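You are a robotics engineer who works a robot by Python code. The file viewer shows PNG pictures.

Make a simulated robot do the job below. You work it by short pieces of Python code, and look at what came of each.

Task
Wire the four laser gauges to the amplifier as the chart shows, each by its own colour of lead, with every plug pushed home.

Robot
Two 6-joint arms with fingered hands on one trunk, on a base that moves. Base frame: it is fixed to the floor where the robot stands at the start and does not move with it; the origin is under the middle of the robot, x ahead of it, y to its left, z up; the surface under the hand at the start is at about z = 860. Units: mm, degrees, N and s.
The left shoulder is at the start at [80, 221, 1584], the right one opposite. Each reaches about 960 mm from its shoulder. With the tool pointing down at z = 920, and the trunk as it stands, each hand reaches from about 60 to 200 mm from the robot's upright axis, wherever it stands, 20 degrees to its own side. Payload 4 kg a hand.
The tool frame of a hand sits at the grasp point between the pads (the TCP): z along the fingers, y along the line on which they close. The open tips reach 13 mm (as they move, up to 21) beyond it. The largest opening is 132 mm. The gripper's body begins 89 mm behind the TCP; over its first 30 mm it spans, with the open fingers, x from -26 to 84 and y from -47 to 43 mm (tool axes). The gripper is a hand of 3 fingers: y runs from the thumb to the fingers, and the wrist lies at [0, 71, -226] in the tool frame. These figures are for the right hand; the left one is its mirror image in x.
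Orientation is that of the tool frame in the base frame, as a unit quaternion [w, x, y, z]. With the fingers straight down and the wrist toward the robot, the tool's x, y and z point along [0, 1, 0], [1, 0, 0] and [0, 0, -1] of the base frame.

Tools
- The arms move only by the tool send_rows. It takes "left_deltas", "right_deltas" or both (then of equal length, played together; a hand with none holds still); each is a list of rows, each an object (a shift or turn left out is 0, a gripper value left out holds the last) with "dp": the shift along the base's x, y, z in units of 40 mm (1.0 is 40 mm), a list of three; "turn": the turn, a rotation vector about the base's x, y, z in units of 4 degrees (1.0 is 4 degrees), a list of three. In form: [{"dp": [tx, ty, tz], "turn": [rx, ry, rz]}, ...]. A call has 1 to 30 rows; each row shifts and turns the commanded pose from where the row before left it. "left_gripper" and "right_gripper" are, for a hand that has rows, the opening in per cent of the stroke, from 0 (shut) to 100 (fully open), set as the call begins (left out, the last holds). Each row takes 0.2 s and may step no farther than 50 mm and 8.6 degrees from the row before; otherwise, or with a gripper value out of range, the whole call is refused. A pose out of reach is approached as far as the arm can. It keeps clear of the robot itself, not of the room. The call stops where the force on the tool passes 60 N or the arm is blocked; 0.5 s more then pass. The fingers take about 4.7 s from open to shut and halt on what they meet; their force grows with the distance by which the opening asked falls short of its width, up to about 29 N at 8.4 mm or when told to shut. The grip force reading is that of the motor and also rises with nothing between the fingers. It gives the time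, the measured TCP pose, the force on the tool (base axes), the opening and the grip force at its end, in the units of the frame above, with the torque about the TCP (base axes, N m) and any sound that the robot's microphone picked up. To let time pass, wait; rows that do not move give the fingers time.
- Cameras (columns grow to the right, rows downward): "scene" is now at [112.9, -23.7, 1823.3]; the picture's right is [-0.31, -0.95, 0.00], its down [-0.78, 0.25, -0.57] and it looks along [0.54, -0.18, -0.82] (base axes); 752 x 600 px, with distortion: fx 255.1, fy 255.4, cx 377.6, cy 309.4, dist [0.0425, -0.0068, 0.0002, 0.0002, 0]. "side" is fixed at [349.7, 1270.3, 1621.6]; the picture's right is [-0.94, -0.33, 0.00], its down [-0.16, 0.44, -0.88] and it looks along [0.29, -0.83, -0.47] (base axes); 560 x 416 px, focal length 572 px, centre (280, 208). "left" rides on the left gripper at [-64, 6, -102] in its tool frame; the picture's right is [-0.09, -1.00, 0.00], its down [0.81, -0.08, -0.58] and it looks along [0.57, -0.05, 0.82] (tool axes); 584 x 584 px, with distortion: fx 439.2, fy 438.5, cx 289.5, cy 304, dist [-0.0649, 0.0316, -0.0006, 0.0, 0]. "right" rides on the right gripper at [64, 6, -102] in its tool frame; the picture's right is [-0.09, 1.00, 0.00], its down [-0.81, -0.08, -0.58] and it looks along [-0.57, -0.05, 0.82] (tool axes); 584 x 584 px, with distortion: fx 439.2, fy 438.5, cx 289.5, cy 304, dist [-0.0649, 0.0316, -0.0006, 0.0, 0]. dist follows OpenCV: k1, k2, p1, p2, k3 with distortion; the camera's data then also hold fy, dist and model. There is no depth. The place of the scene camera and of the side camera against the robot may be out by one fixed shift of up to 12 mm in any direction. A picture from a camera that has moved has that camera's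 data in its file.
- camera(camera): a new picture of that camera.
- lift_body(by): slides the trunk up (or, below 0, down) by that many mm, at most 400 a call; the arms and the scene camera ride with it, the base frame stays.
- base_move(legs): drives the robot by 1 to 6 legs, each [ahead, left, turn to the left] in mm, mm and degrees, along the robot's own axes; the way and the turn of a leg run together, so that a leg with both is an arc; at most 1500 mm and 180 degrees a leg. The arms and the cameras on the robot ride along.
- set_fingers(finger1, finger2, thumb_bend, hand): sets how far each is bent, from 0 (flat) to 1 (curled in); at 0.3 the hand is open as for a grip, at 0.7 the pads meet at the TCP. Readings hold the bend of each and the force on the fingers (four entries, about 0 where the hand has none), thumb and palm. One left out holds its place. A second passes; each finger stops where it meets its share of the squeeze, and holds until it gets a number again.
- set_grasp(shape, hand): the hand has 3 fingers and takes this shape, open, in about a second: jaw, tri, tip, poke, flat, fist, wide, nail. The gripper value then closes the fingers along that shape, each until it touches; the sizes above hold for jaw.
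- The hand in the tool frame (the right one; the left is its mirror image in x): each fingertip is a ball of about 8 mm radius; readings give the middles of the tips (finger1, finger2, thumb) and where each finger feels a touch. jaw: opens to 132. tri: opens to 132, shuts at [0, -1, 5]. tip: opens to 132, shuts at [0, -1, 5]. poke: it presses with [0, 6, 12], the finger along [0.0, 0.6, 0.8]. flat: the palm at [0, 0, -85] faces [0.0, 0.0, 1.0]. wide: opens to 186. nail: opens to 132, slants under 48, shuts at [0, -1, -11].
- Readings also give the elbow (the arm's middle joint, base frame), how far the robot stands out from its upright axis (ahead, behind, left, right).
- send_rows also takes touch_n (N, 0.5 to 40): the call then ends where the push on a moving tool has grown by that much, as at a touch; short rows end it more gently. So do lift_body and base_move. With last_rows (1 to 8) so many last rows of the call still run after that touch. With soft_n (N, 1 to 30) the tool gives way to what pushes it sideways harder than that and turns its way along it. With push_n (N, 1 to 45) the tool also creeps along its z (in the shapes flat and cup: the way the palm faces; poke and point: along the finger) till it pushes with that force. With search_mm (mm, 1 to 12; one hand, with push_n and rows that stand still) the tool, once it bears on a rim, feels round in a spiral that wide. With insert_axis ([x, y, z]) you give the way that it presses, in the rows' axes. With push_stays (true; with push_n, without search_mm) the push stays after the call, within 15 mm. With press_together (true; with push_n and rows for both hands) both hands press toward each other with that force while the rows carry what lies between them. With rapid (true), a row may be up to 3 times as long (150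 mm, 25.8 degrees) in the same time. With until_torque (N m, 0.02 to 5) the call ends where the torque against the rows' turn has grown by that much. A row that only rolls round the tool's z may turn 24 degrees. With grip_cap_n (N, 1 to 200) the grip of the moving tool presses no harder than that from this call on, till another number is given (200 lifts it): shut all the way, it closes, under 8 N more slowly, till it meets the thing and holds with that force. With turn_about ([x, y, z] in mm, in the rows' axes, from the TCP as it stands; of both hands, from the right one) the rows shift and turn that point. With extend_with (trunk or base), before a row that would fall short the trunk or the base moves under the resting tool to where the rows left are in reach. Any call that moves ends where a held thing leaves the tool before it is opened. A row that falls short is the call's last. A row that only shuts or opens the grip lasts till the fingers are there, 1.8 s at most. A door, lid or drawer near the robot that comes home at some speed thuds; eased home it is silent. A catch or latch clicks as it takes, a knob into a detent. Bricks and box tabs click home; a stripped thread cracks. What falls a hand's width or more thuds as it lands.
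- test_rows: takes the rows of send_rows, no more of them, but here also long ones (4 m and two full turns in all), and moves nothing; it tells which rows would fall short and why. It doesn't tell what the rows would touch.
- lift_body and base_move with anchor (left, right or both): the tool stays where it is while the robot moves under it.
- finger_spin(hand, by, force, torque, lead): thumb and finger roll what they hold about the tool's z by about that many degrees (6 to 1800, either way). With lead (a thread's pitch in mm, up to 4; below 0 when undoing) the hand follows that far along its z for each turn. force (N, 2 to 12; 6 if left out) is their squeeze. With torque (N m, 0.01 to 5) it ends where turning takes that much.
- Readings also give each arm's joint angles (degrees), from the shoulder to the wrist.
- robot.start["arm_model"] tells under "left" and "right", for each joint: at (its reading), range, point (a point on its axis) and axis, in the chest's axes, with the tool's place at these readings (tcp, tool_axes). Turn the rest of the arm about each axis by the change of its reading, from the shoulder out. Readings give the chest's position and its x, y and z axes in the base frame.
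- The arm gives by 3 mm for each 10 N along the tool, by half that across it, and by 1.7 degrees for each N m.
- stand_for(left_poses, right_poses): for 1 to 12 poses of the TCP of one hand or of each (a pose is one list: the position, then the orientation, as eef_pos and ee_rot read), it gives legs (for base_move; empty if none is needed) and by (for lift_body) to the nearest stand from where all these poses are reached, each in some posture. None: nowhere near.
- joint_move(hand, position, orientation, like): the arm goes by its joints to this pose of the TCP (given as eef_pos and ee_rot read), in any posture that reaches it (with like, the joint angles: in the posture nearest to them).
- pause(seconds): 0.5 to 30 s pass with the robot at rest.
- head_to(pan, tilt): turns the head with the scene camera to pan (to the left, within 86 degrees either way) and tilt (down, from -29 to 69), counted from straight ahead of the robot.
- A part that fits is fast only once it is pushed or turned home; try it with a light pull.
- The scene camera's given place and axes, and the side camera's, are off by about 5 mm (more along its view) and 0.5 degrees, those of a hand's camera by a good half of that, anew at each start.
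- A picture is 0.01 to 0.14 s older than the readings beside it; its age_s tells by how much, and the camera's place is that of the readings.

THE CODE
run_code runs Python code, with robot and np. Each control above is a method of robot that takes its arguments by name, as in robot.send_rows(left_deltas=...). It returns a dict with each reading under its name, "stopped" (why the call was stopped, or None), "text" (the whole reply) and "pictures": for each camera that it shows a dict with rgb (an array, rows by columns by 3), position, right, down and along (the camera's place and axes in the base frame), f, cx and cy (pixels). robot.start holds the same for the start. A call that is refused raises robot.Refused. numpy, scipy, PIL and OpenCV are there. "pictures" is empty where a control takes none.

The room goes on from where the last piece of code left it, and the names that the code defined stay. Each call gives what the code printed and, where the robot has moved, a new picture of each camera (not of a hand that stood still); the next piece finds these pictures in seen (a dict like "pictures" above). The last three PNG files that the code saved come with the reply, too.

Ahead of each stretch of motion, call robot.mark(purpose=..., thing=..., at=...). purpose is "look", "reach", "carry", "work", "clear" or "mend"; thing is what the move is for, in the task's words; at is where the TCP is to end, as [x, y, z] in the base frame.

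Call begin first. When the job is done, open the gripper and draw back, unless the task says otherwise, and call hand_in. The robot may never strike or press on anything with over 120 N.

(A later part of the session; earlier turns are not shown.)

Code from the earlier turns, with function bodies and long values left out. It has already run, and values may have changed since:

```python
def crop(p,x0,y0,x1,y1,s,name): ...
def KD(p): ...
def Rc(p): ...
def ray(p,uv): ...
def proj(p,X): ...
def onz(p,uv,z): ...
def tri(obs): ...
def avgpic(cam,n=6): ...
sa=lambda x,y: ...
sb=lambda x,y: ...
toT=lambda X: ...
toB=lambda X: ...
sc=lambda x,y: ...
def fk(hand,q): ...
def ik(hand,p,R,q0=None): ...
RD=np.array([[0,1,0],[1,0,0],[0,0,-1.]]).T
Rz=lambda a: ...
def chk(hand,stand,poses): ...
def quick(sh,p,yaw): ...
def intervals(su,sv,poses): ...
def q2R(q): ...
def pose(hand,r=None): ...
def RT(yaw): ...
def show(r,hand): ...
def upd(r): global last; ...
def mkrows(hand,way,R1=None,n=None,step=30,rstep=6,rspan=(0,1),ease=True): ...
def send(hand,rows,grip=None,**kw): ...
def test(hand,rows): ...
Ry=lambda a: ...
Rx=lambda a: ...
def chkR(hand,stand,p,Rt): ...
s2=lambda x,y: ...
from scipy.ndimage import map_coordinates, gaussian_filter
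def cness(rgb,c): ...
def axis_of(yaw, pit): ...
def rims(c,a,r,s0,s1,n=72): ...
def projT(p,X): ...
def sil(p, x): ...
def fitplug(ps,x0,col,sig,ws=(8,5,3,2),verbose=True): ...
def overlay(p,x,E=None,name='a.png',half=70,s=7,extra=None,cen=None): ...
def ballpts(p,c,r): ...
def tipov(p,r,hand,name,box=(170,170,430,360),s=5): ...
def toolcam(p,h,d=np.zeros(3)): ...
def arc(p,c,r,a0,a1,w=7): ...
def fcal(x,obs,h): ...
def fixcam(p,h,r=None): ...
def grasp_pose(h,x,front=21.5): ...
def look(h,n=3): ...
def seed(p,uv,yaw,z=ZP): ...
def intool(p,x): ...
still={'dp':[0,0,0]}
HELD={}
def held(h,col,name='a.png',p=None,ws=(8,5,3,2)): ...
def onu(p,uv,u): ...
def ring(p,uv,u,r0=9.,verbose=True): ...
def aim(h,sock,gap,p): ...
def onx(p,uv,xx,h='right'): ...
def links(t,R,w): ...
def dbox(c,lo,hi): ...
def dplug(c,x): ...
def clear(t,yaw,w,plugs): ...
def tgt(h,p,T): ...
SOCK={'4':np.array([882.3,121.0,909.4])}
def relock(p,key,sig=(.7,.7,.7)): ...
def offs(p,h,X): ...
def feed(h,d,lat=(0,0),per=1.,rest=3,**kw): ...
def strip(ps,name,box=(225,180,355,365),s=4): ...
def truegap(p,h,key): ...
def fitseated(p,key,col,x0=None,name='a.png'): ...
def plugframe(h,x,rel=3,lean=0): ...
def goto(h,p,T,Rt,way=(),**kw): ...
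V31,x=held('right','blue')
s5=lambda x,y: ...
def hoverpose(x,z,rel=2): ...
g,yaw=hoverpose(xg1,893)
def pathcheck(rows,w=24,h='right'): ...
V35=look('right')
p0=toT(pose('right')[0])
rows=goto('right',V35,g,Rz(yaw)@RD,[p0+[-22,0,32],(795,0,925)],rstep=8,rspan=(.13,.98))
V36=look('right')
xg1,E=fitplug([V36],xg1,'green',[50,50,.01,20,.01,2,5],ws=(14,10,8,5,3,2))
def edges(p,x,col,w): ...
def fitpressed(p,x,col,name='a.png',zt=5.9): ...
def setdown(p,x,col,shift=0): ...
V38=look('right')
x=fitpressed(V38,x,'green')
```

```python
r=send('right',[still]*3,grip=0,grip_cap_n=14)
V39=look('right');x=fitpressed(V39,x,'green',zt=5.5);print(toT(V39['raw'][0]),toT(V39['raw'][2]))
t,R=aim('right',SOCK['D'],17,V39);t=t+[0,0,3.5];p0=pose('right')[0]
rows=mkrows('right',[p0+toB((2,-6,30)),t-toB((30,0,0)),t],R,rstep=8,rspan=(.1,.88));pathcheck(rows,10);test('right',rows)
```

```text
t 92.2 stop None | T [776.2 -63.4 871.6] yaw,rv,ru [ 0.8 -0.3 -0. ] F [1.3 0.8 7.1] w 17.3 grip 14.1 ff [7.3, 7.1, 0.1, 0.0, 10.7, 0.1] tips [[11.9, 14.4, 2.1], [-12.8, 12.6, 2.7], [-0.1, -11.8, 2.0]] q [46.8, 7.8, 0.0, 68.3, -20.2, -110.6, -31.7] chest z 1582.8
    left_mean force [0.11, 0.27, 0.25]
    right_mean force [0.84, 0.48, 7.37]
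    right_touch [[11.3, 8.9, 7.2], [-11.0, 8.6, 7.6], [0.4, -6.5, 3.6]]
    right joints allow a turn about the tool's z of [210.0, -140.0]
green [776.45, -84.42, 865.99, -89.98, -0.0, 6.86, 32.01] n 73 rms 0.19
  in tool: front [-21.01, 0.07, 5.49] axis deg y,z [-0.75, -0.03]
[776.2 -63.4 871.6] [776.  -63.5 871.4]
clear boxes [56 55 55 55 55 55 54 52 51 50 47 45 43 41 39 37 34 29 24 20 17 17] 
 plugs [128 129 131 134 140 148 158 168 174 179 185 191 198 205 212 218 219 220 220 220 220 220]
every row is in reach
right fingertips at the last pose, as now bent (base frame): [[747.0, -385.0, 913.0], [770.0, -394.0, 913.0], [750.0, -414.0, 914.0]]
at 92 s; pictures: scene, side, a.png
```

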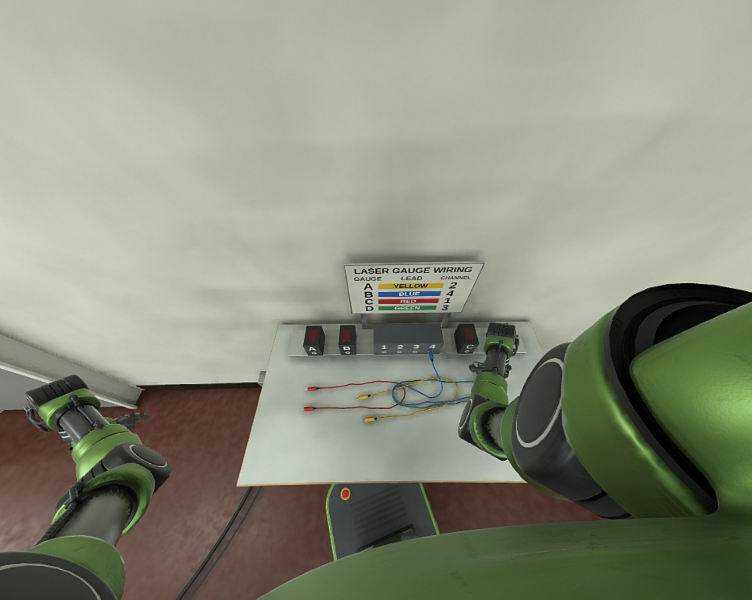

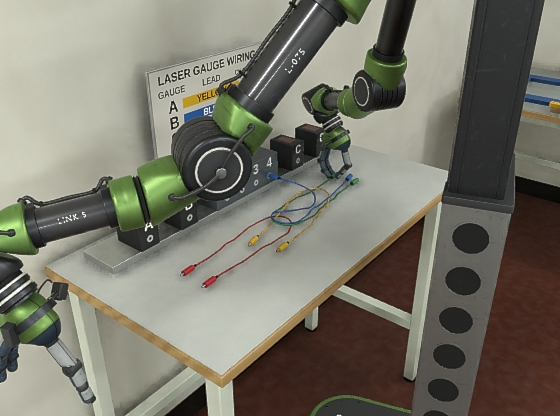

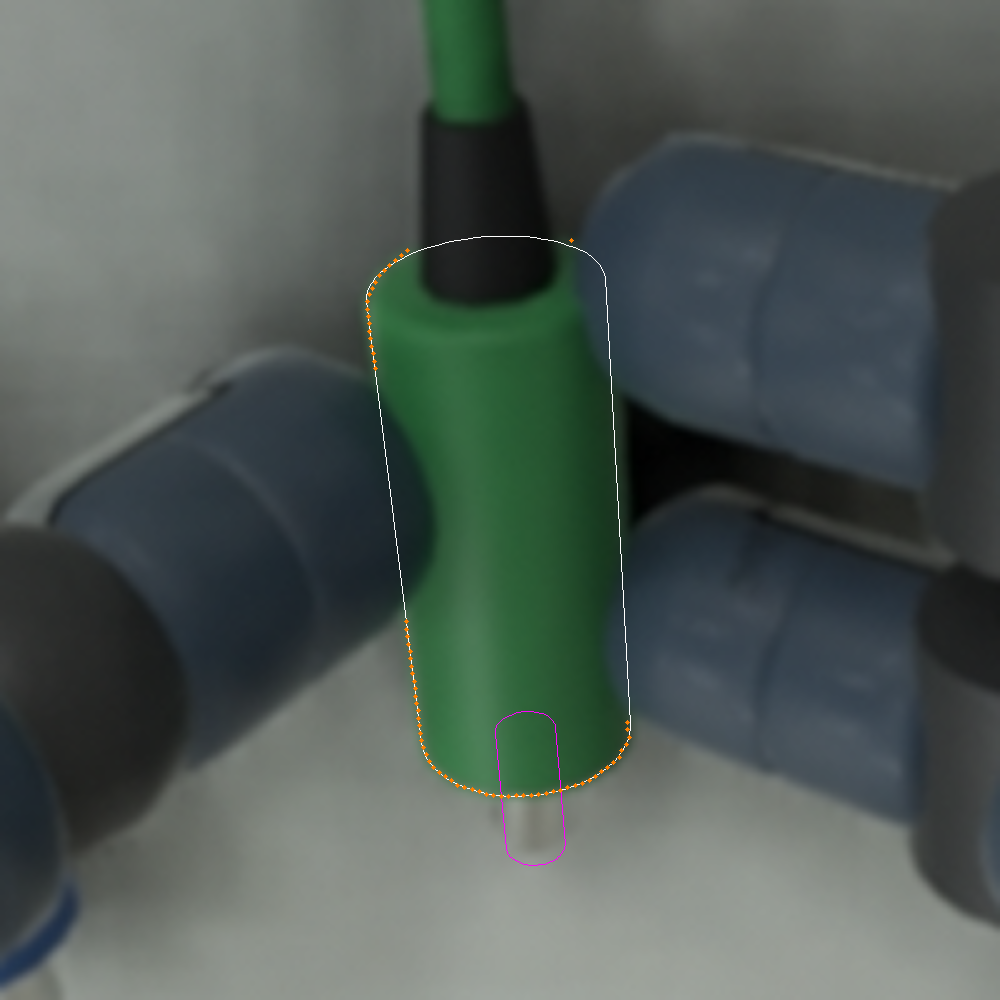

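```python
x=fitpressed(V39,x,'green',None,zt=5.0)
t,R=aim('right',SOCK['D'],17,V39);t=t+[0,0,2.5]
rows=mkrows('right',[p0+toB((2,-6,30)),t-toB((30,0,0)),t],R,rstep=8,rspan=(.1,.88))
robot.mark(purpose='carry',thing='green plug to gauge D',at=t.tolist())
r=send('right',rows)
V40,x=held('right','green');X=relock(V40,'D',(1.2,2,.7));offs(V40,'right',X)
strip([V38,V39,V40],'b.png')
```

```text
green [776.46, -84.06, 866.49, -89.99, -0.0, 6.82, 31.95] n 74 rms 0.19
  in tool: front [-20.65, 0.08, 4.99] axis deg y,z [-0.75, -0.03]
t 97.0 stop None | T [ 840.9 -147.8  915.2] yaw,rv,ru [90.2  0.1 -0.1] F [0.5 0.1 0.2] w 16.6 grip 14.1 ff [5.0, 4.6, 0.1, 0.0, 9.5, 0.1] tips [[11.3, 13.5, 4.5], [-11.4, 12.8, 3.2], [-0.1, -11.8, 2.0]] q [48.6, 6.2, 0.0, 77.8, -37.0, -65.4, -111.4] chest z 1582.5
    right_touch [[11.2, 8.1, 4.5], [-11.3, 6.7, 4.2], [0.0, -6.1, 3.7]]
    right joints allow a turn about the tool's z of [300.0, -40.0]
green [860.85, -147.1, 909.8, -1.63, -0.06, 6.8, 31.98] n 86 rms 0.25
  in tool: front [-20.7, -0.27, 4.97] axis deg y,z [-1.75, -0.07]
ring [880.68, -147.75, 905.52] r 9.438 n 57 med 0.046
  socket here [876.74, -147.5, 909.89]
  gap 15.90  pin off v 0.11 z -0.10
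at 97 s; pictures: scene, right, side, a.png, b.png
```

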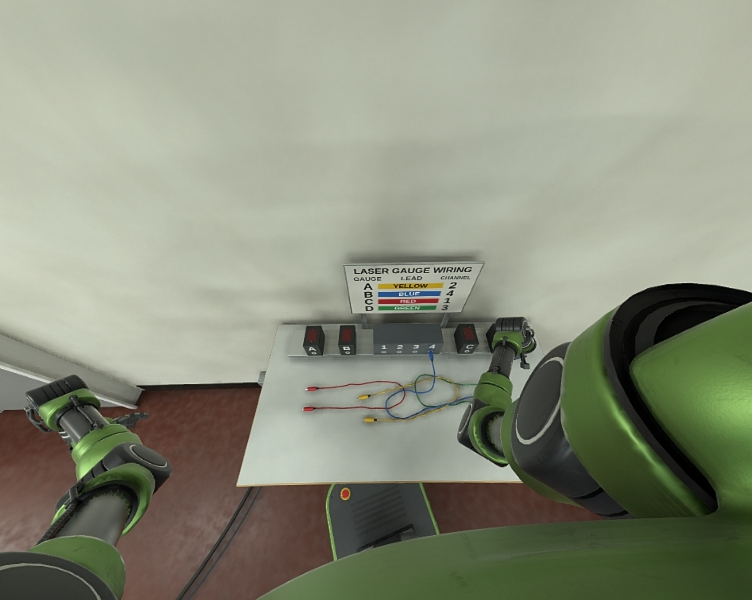

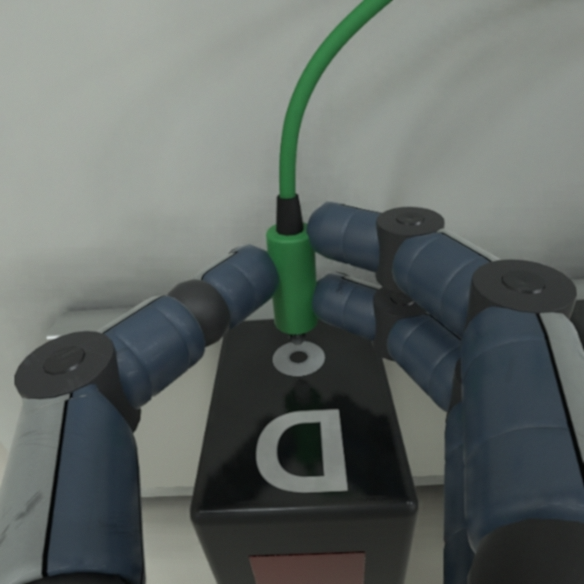

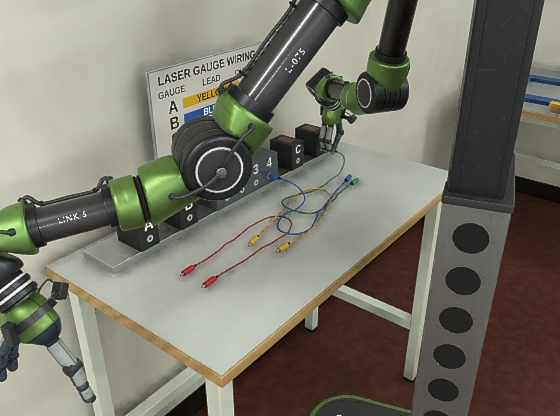

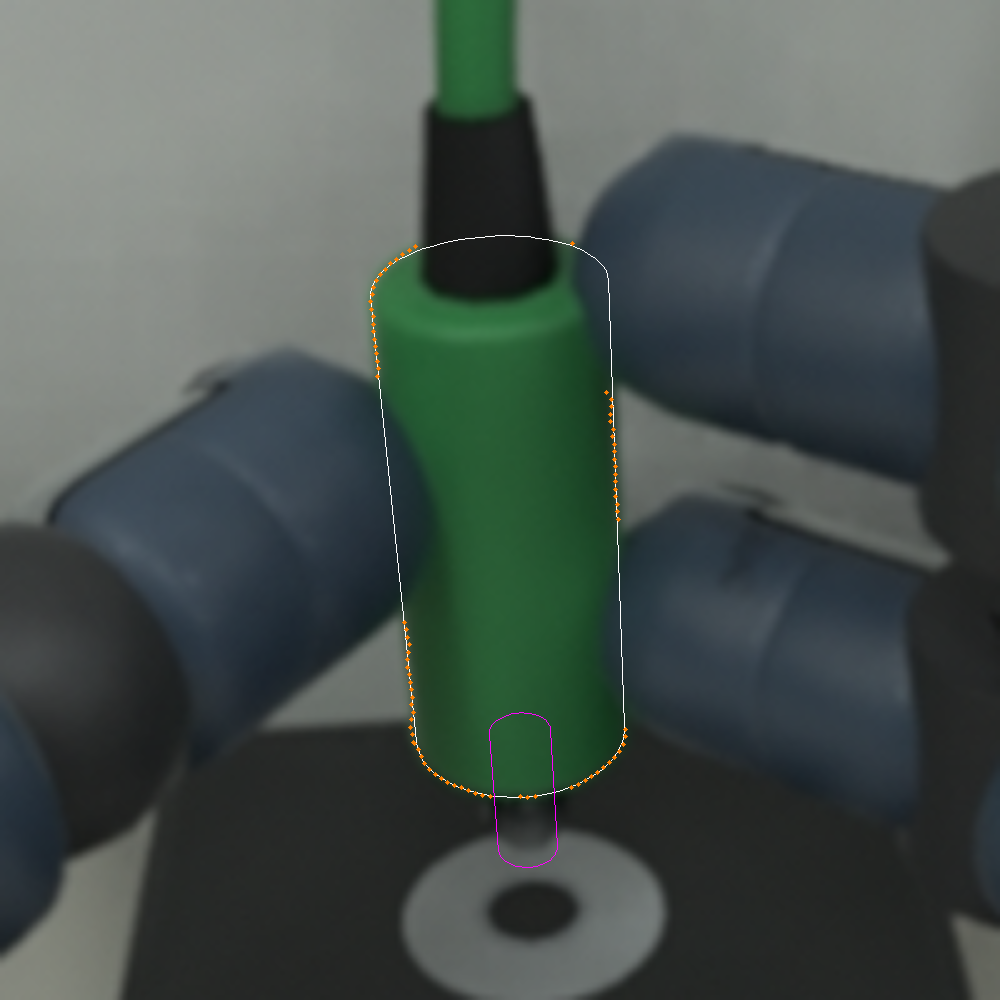

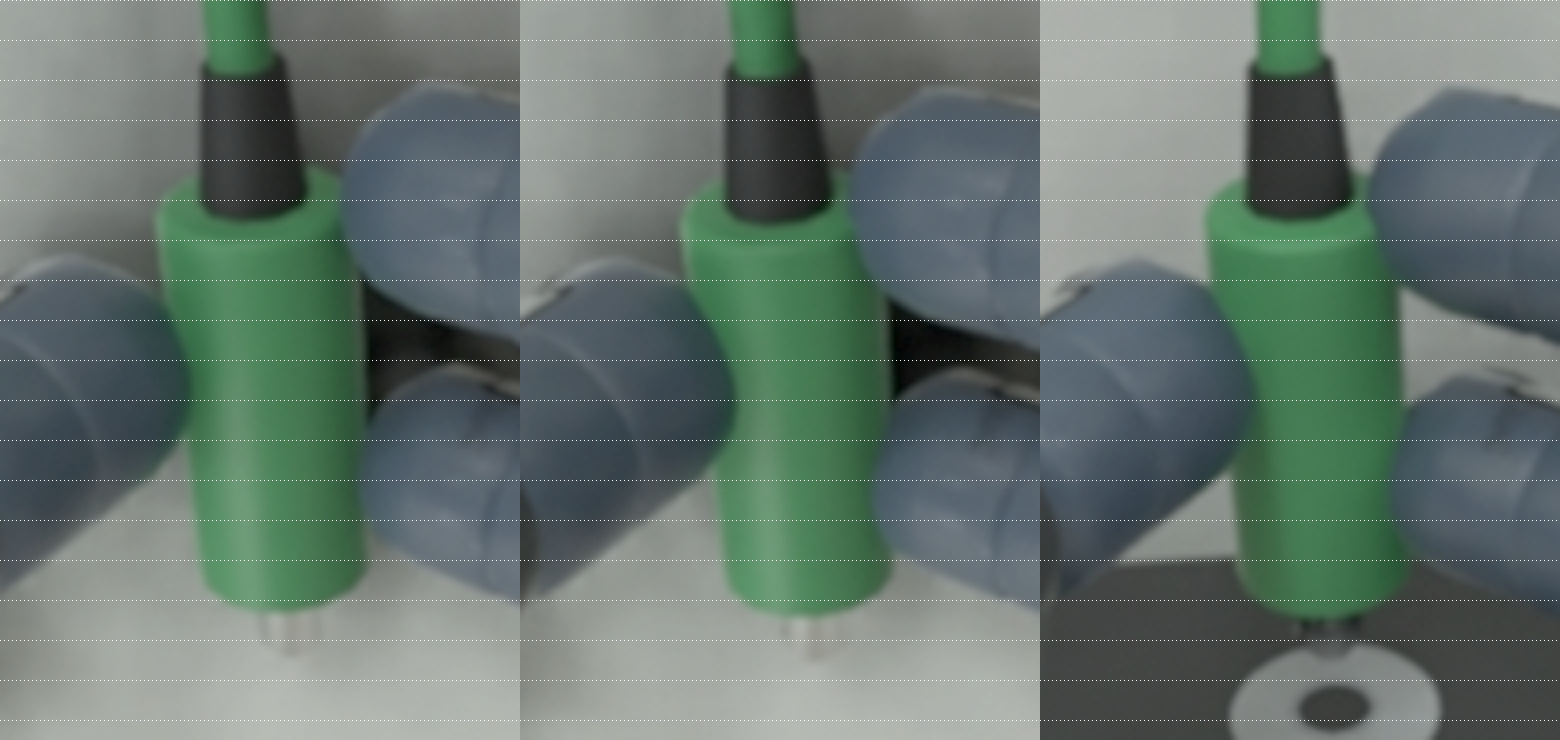

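```python
FY=-1.0;NA=axis_of(FY,0)
SOCK['D']=np.array([876.7,-147.8,909.4]);X=relock(V40,'D');gap,d=offs(V40,'right',X)
robot.mark(purpose='work',thing='push the green plug home in gauge D',at=(V40['t']+toB(gap*NA)).tolist())
r=feed('right',gap-5.5,(-d[1],-d[2]),per=1.3,touch_n=4,grip_cap_n=18.5)
V41,x=held('right','green',None);truegap(V41,'right','D');strip([V39,V40,V41],'b.png')
```

```text
ring [876.7, -147.5, 909.94] r 9.088 n 57 med 0.047
  socket here [876.37, -147.48, 910.31]
  gap 15.52  pin off v 0.02 z -0.52
t 99.4 stop None | T [ 850.2 -149.9  915.3] yaw,rv,ru [90.2  0.1 -0.1] F [-0.9  0.6 -0.4] w 14.4 grip 18.0 ff [7.0, 6.4, 0.0, 0.0, 12.8, 0.1] tips [[12.2, 12.4, 4.4], [-11.4, 12.8, 3.2], [-0.1, -11.8, 2.0]] q [48.1, 7.8, 0.0, 75.8, -37.2, -65.5, -110.8] chest z 1582.5
    left_mean force [0.35, 0.09, -0.07]
    right_mean force [-0.78, 0.88, -0.57]
    right_touch [[11.1, 8.1, 4.4], [-10.8, 7.1, 5.2], [-0.2, -6.4, 4.5]]
    right joints allow a turn about the tool's z of [300.0, -40.0]
  mean F (bench) [-1.01, 0.6, -0.57]
green [870.37, -149.72, 909.5, -1.31, -0.1, 6.78, 31.5] n 88 rms 0.27
  in tool: front [-19.54, -0.32, 4.99] axis deg y,z [-1.42, -0.04]
  gap along axis 7.20 (ring r 8.98)
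at 99 s; pictures: scene, right, side, b.png
```

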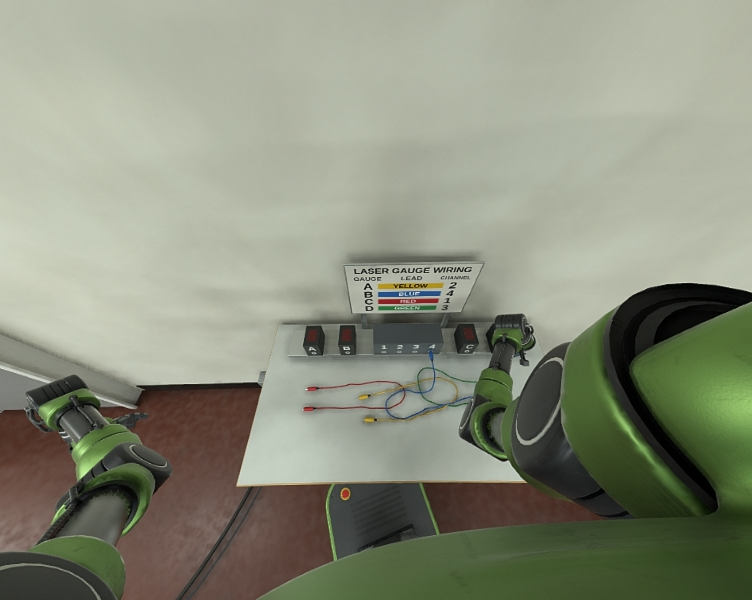

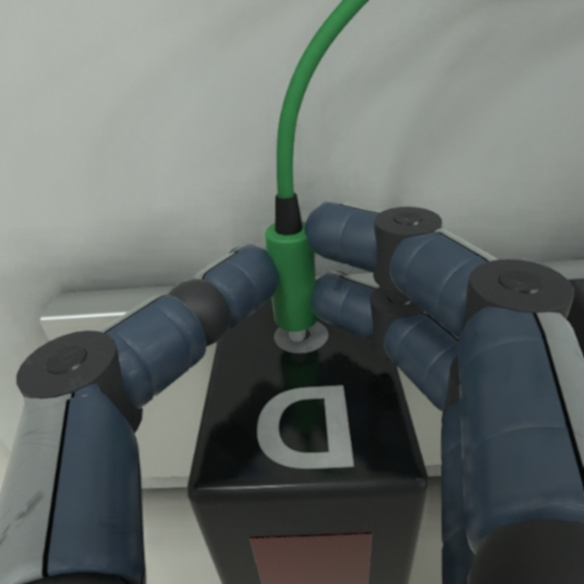

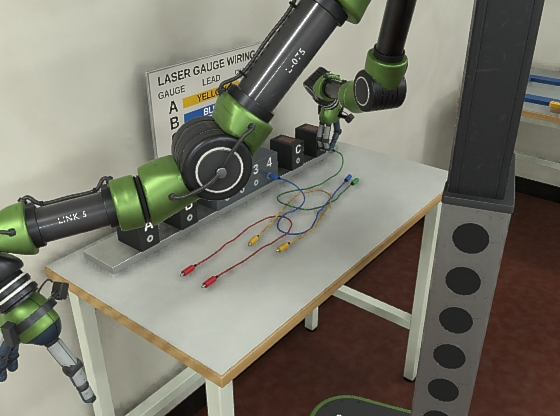

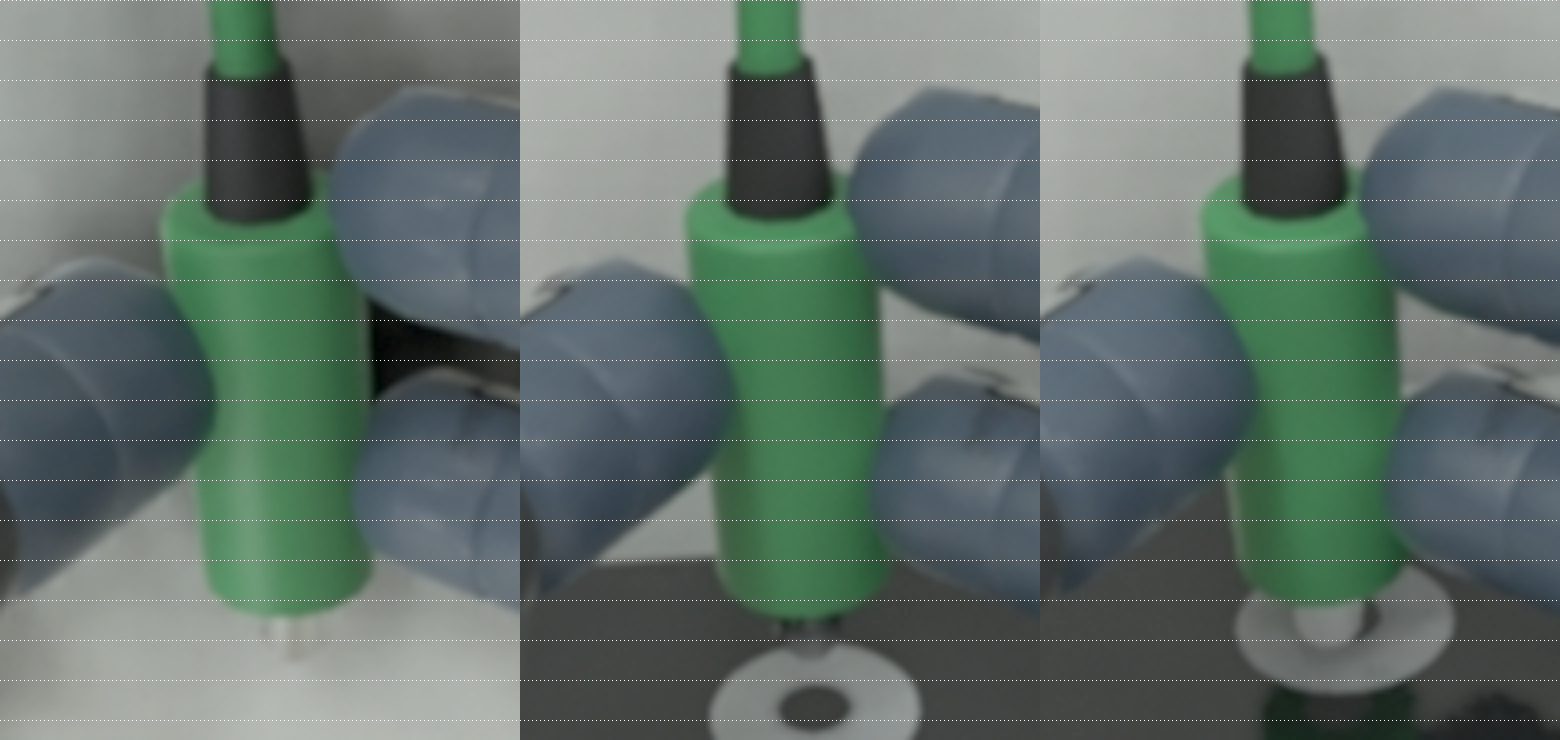

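```python
X=relock(V41,'D');offs(V41,'right',X)
r=feed('right',4,(.8,-1.1),per=1,touch_n=6)
V42,x=held('right','green',None);truegap(V42,'right','D');X=relock(V42,'D');offs(V42,'right',X);strip([V40,V41,V42],'b.png')
```

```text
ring [876.7, -148.41, 910.57] r 8.976 n 44 med 0.049
  socket here [877.04, -148.43, 910.15]
  gap 6.64  pin off v -1.46 z -0.66
t 101.0 stop None | T [ 854.2 -149.   914.4] yaw,rv,ru [90.2  0.2 -0.1] F [-3.3  0.8 -0.1] w 14.4 grip 19.0 ff [6.6, 7.1, 0.1, 0.0, 13.8, 0.0] tips [[12.0, 11.8, 4.7], [-11.7, 12.5, 3.9], [-0.1, -11.8, 2.0]] q [47.8, 8.2, 0.0, 75.2, -37.4, -65.5, -110.4] chest z 1582.9
    left_mean force [-0.25, 0.08, -0.29]
    right_mean force [-3.24, 1.87, 0.53]
    right_touch [[12.8, 7.5, 5.2], [-11.7, 7.4, 5.6], [0.5, -6.6, 3.2]]
    right joints allow a turn about the tool's z of [300.0, -40.0]
  mean F (bench) [-3.66, 0.78, 0.53]
green [871.78, -148.63, 908.52, -0.09, -0.23, 6.73, 31.45] n 85 rms 0.27
  in tool: front [-18.88, -0.03, 5.01] axis deg y,z [-0.2, -0.01]
  gap along axis 6.74 (ring r 8.98)
ring [876.7, -148.26, 910.76] r 8.979 n 43 med 0.057
  socket here [877.07, -148.28, 910.29]
  gap 5.28  pin off v -0.31 z -1.81
at 101 s; pictures: scene, side, b.png
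```

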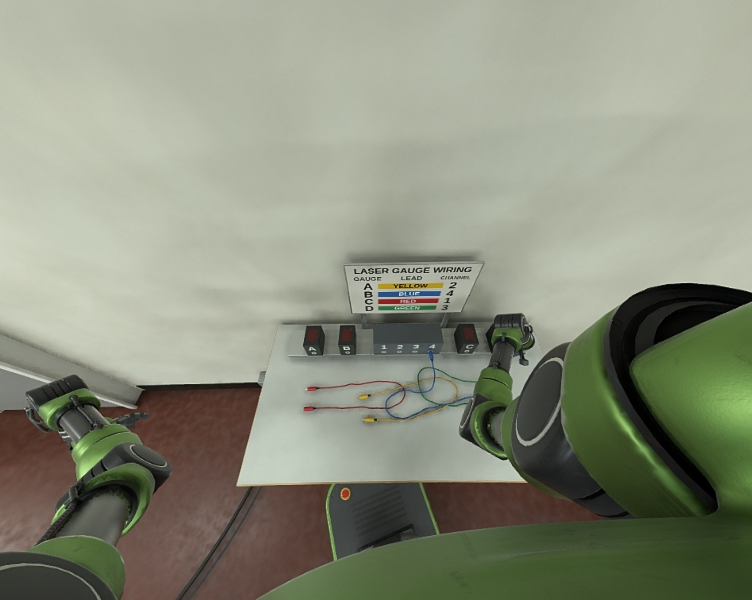

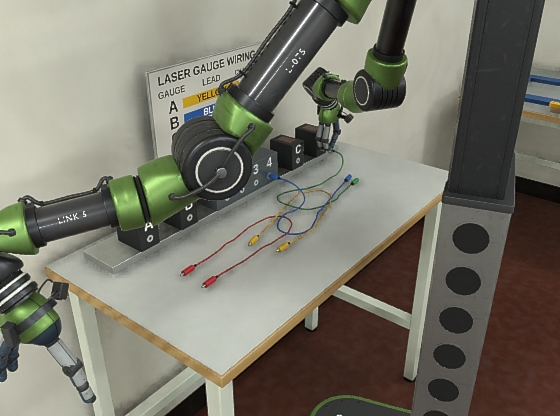

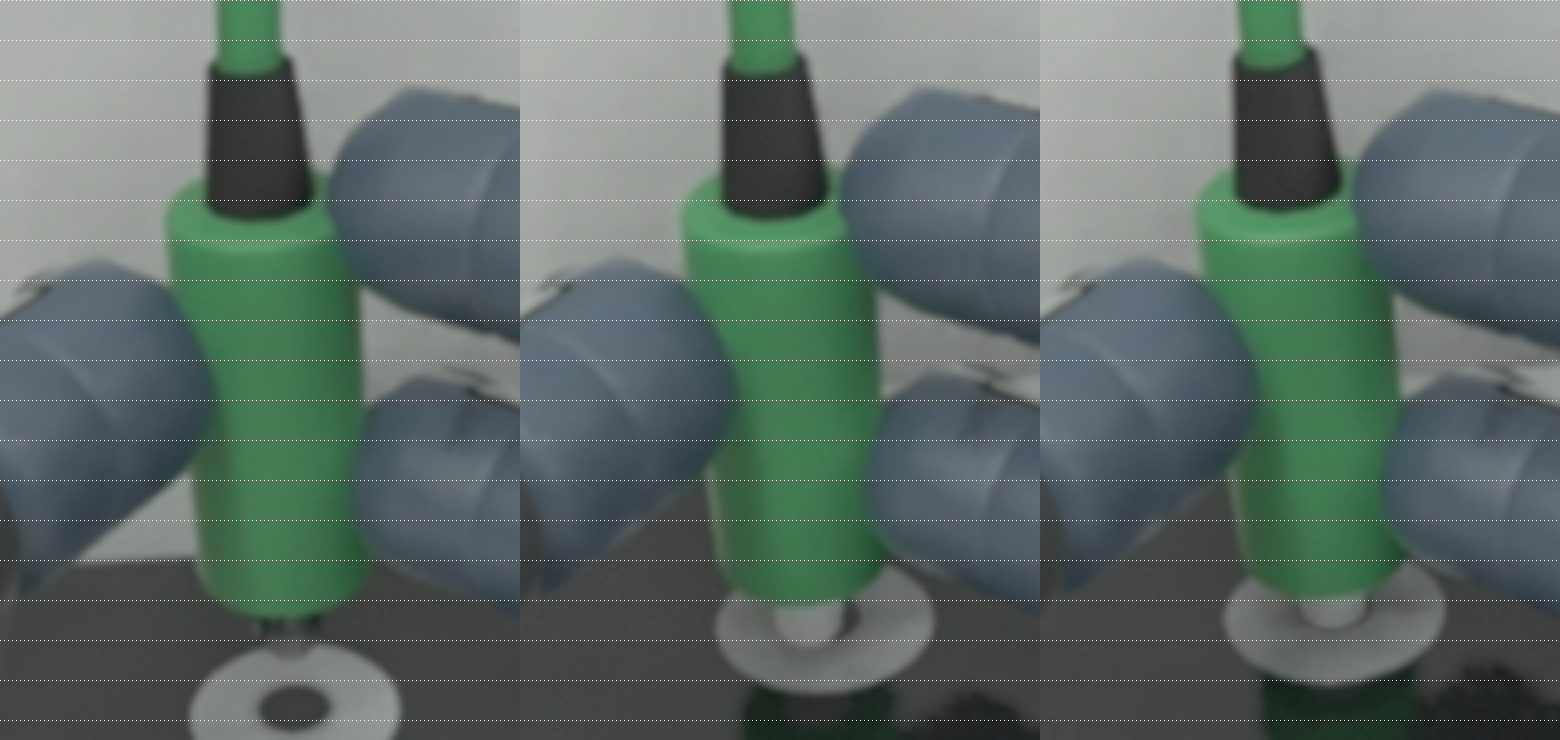

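```python
r=feed('right',11,(.3,0),per=1.1,touch_n=11)
V43,x=held('right','green',None);truegap(V43,'right','D');strip([V41,V42,V43],'b.png')
```

```text
t 103.8 stop None | T [ 863.3 -148.4  917.3] yaw,rv,ru [90.4  0.1 -0.2] F [-10.2   1.7   6. ] w 10.9 grip 4.5 ff [0.4, 12.2, 0.0, 0.0, 2.3, 0.1] tips [[11.8, 9.3, 4.7], [-12.1, 11.3, 3.7], [0.4, -8.1, 1.3]] q [47.2, 9.6, 0.0, 73.7, -37.6, -65.6, -110.0] chest z 1584.7
    left_mean force [-0.54, 0.6, -0.11]
    right_mean force [-9.88, 4.15, 5.67]
    right_touch [[10.9, 5.3, 8.7], [-13.7, 8.2, 5.5], [-1.9, -4.0, 7.6]]
    right joints allow a turn about the tool's z of [300.0, -40.0]
  mean F (bench) [-10.68, 0.89, 5.67]
green [875.16, -148.38, 911.63, -1.72, -0.15, 6.69, 31.7] n 53 rms 0.39
  in tool: front [-12.85, -0.14, 5.04] axis deg y,z [-2.12, -0.02]
  gap along axis 1.75 (ring r 9.02)
at 104 s; pictures: scene, right, side, b.png
```

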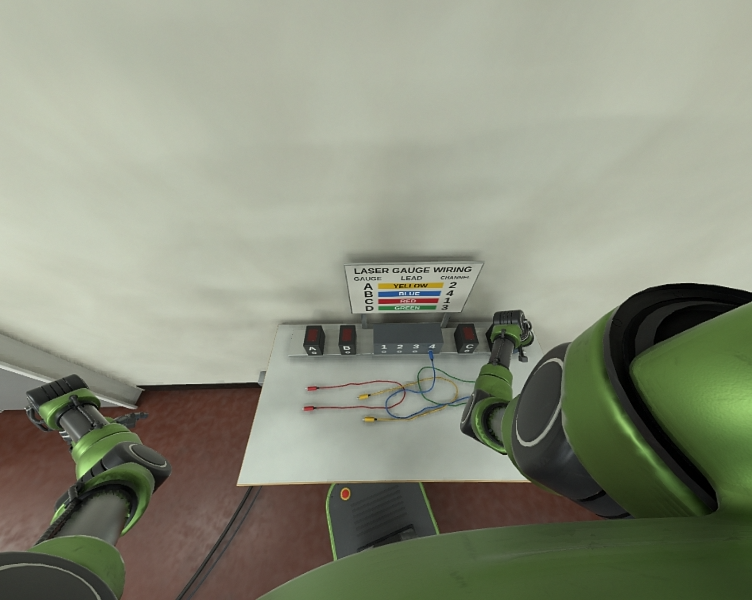

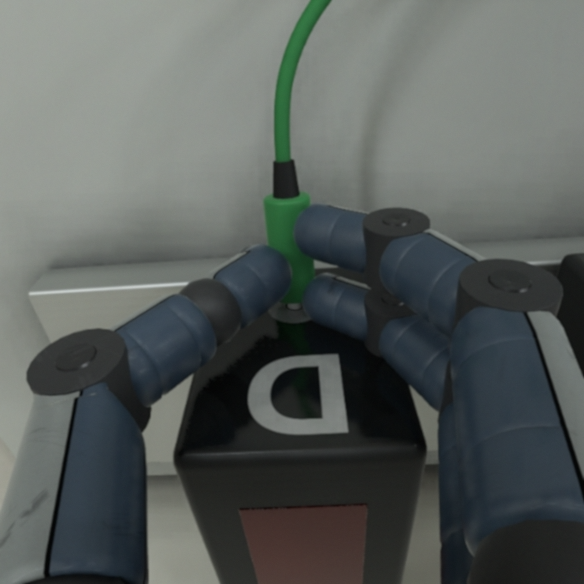

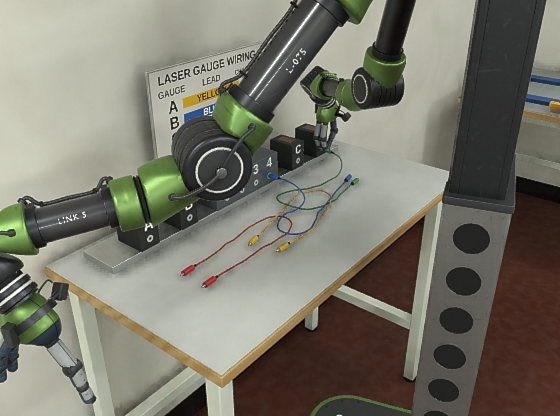

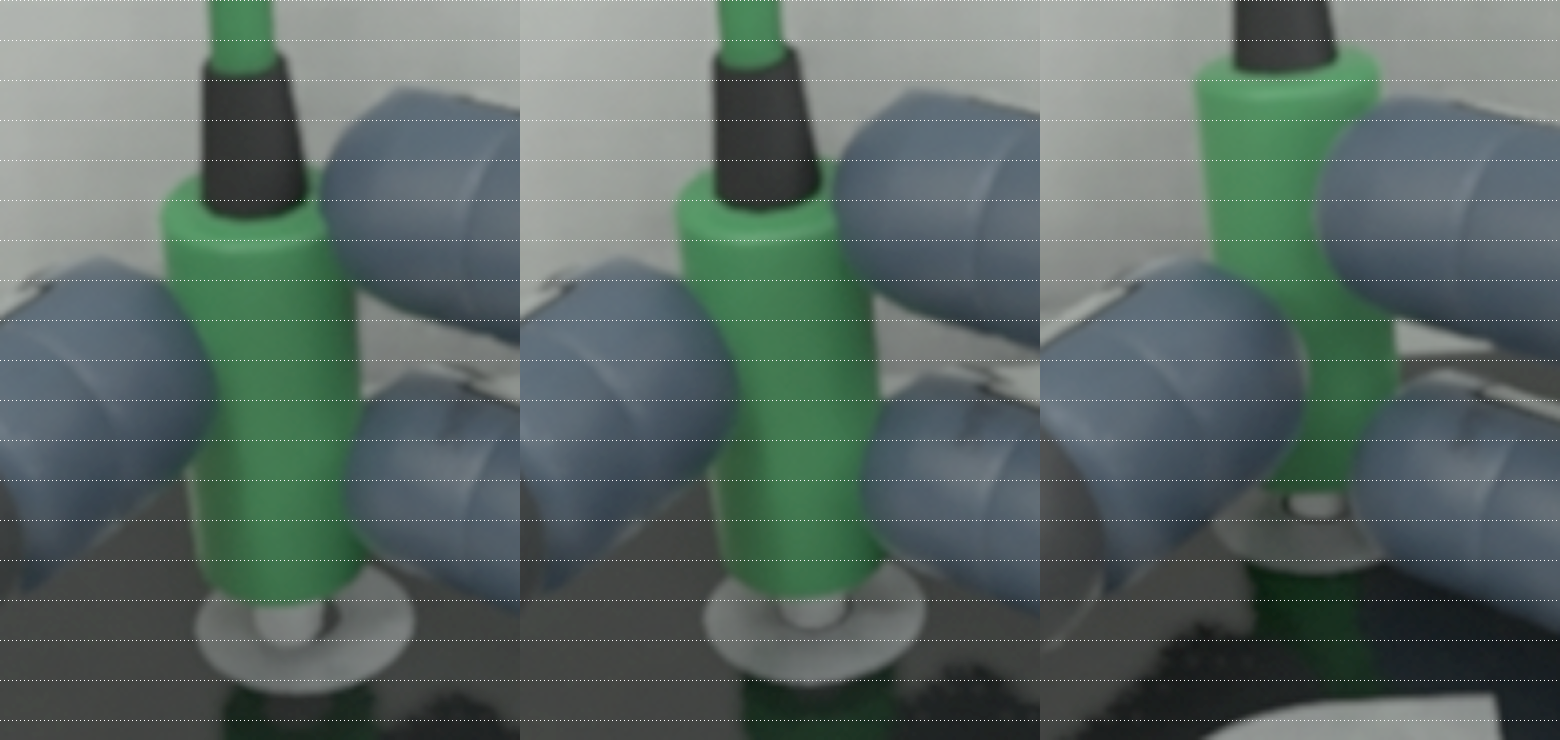

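```python
robot.mark(purpose='mend',thing='green plug in gauge D',at=toB((851,-148,911)).tolist())
r=send('right',[still]*2+[{'dp':(toB([-3.75,0,-.6])/40).tolist()}]*4,grip=24)
V44=look('right');xs,X=fitseated(V44,'D','green',np.r_[SOCK['D']-6*NA,FY,4,6.77,31.7])
x,E=fitplug([V44],xs,'green',[20,20,20,10,10,.3,.05]);intool(V44,x)
```

```text
t 107.6 stop None | T [ 850.3 -148.6  913.5] yaw,rv,ru [90.2  0.4  0.2] F [-0.2  0.3  0.2] w 24.4 grip 0.0 ff [0.0, 0.1, 0.0, 0.1, 0.0, 0.0] tips [[11.3, 19.3, 5.2], [-11.9, 20.1, 5.1], [0.1, -20.9, 4.8]] q [48.2, 7.9, 0.0, 75.3, -37.1, -65.3, -110.8] chest z 1582.7
    right joints allow a turn about the tool's z of [300.0, -40.0]
ring [876.7, -148.55, 911.36] r 9.073 n 43 med 0.042
  socket here [876.82, -148.55, 911.22]
  seated: gap 5.13 yaw -1.0 pitch -1.1 dv -0.02 r 6.50 L 31.63 n 171
  in tool: front [-22.01, 0.42, 1.56] axis deg y,z [-1.19, 0.72]
green [874.29, -148.63, 908.38, -0.94, 4.61, 6.79, 31.63] n 171 rms 0.22
  in tool: front [-24.63, 0.25, 4.45] axis deg y,z [-1.07, -5.02]
at 108 s; pictures: scene, right, side, a.png
```

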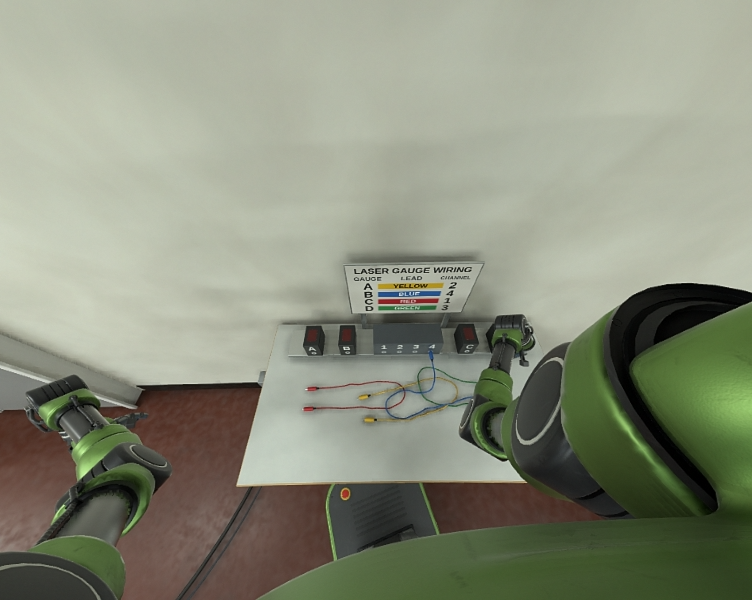

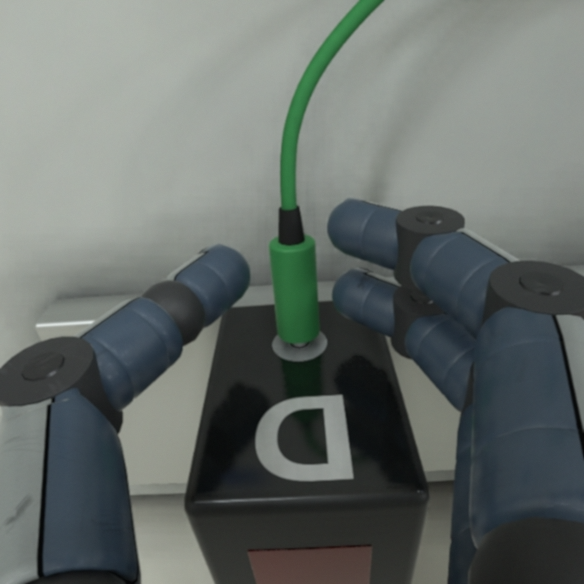

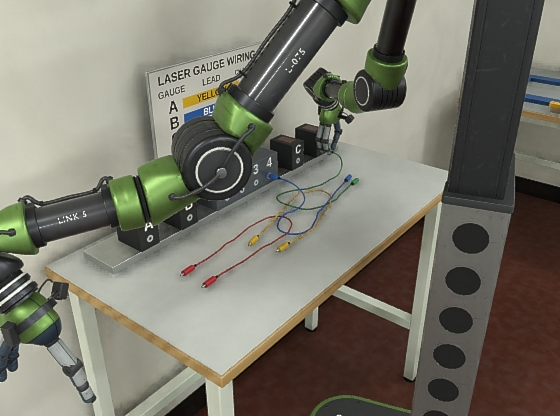

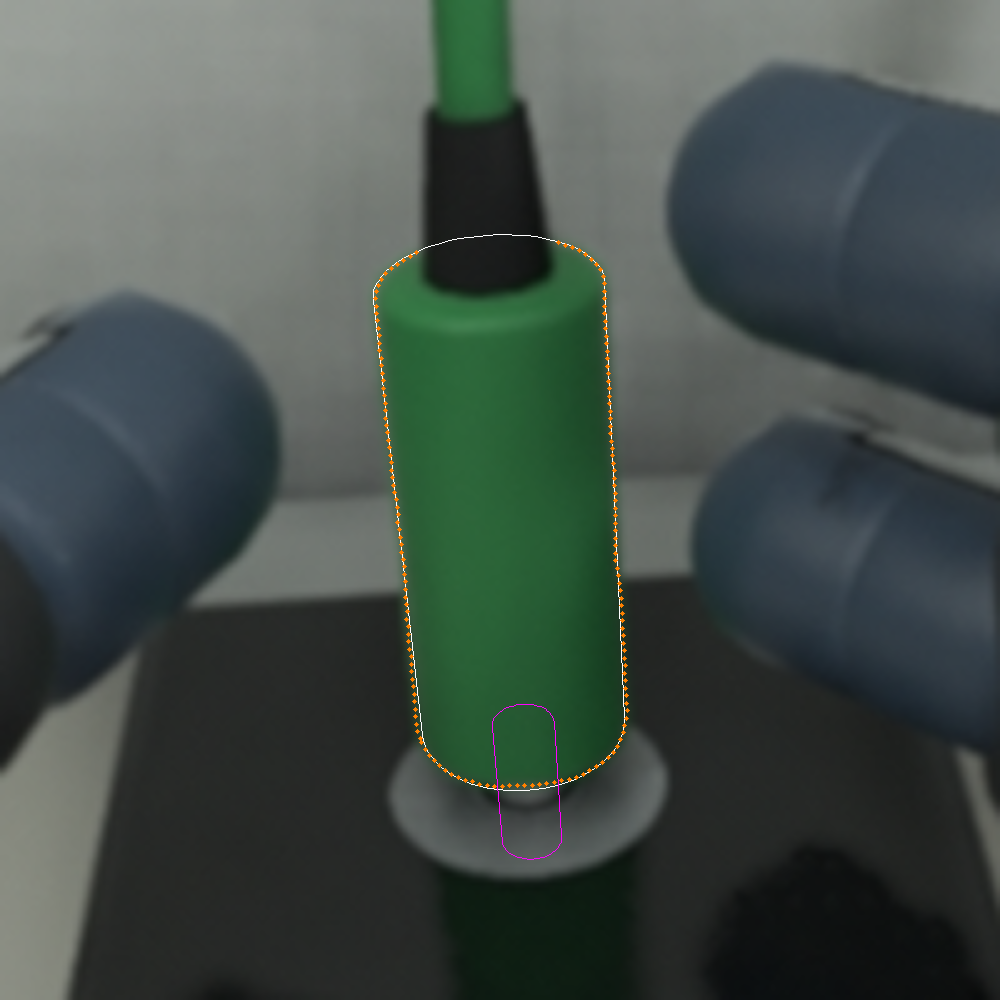

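```python
xs=x.copy();xs[:3]+=[-.4,0,.4];xs[4]=4
Rt=plugframe('right',xs,rel=2);a=axis_of(xs[3],xs[4]);T=xs[:3]-20.3*a-3.0*Rt[:,2]+[0,.3,0];print(T)
r=send('right',goto('right',V44,T,Rt,n=4),grip=20)
V45=look('right');x,E=fitplug([V45],xs,'green',[20,20,20,10,10,.3,.05]);HELD['right']=intool(V45,x);overlay(V45,x,E[0],'a.png',100,5)
X=relock(V45,'D');print(toT(V45['t']))
```

```text
[ 853.4 -148.   910.4]
t 108.8 stop None | T [ 855.5 -147.   909. ] yaw,rv,ru [90.9 -4.4 -0.3] F [ 0.2  1.  -0.3] w 19.1 grip 0.0 ff [0.0, 0.1, 0.1, 0.1, 0.1, 0.1] tips [[11.5, 17.7, 5.4], [-12.4, 17.7, 5.6], [0.3, -19.5, 3.9]] q [48.9, 5.8, 0.0, 77.0, -36.0, -60.4, -109.3] chest z 1582.7
    right joints allow a turn about the tool's z of [300.0, -40.0]
green [875.04, -147.55, 907.39, -0.82, 5.87, 6.87, 31.63] n 176 rms 0.24
  in tool: front [-19.83, -1.05, 2.61] axis deg y,z [-1.88, -1.54]
ring [876.7, -147.41, 910.73] r 9.045 n 43 med 0.047
  socket here [876.76, -147.41, 910.66]
[ 855.1 -146.9  908.5]
at 109 s; pictures: scene, right, side, a.png
```

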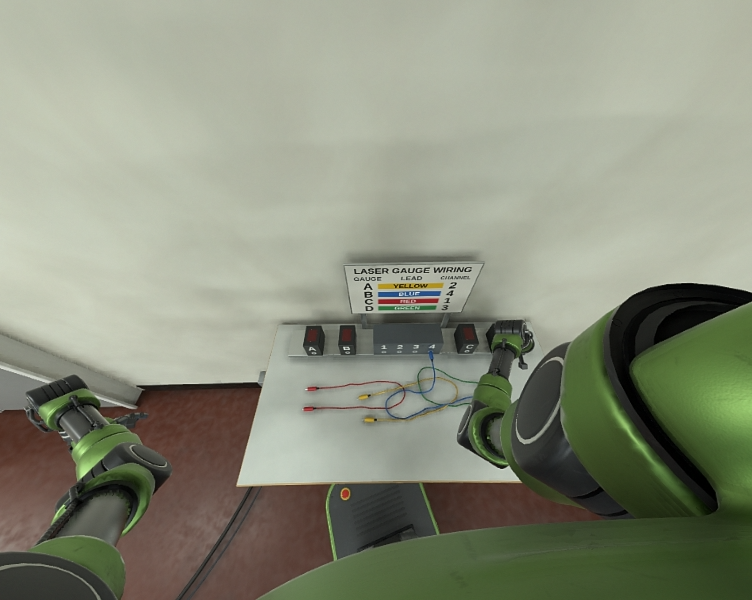

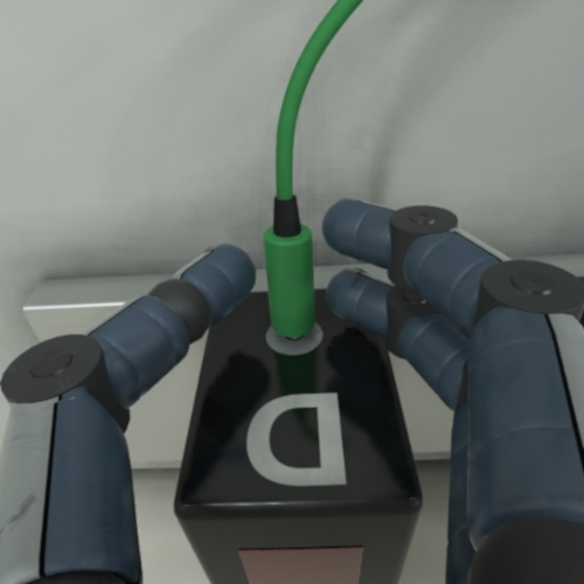

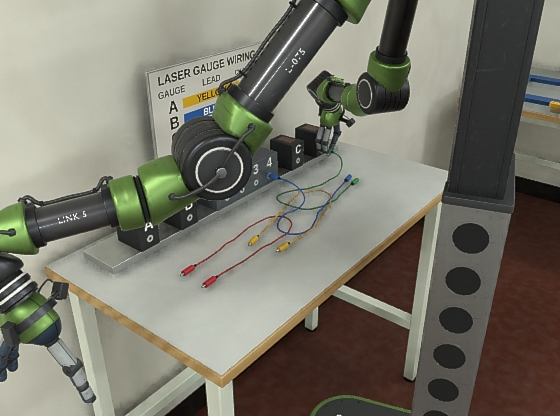

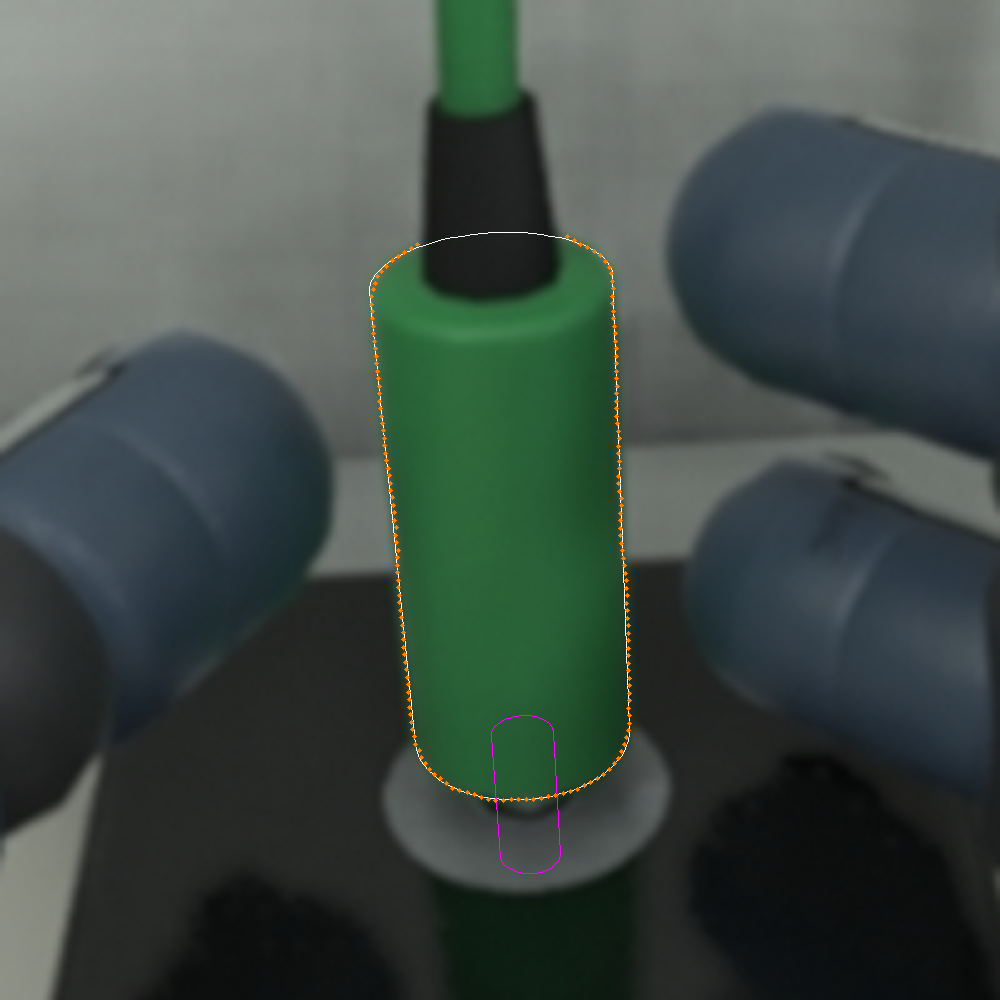

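```python
r=send('right',[{'dp':(toB([-.8,-.3,.8])/40).tolist()}]+[still]*4,grip=0,grip_cap_n=9)
V46,x=held('right','green','a.png');truegap(V46,'right','D');strip([V31,V40,V46],'b.png')
```

```text
t 110.0 stop None | T [ 854.5 -148.2  909.2] yaw,rv,ru [91.1 -4.2 -0.3] F [ 1.5 -0.6 -0.1] w 10.9 grip 9.0 ff [4.1, 4.7, 0.1, 0.0, 8.0, 0.0] tips [[12.2, 13.3, 5.3], [-11.9, 13.6, 5.5], [-0.9, -13.1, 4.3]] q [49.0, 5.7, 0.0, 77.3, -35.9, -60.5, -109.6] chest z 1582.7
    left_mean force [0.14, -0.19, -0.02]
    right_mean force [0.81, 0.34, 0.12]
    right_touch [[10.4, 7.1, 4.2], [-10.4, 5.8, 4.6], [-0.4, -6.4, 3.0]]
    right joints allow a turn about the tool's z of [300.0, -40.0]
green [875.97, -148.07, 907.56, -0.59, 5.73, 6.81, 31.63] n 95 rms 0.29
  in tool: front [-20.95, -0.78, 2.7] axis deg y,z [-1.67, -1.49]
  gap along axis 4.05 (ring r 8.93)
at 110 s; pictures: scene, right, side, a.png, b.png
```

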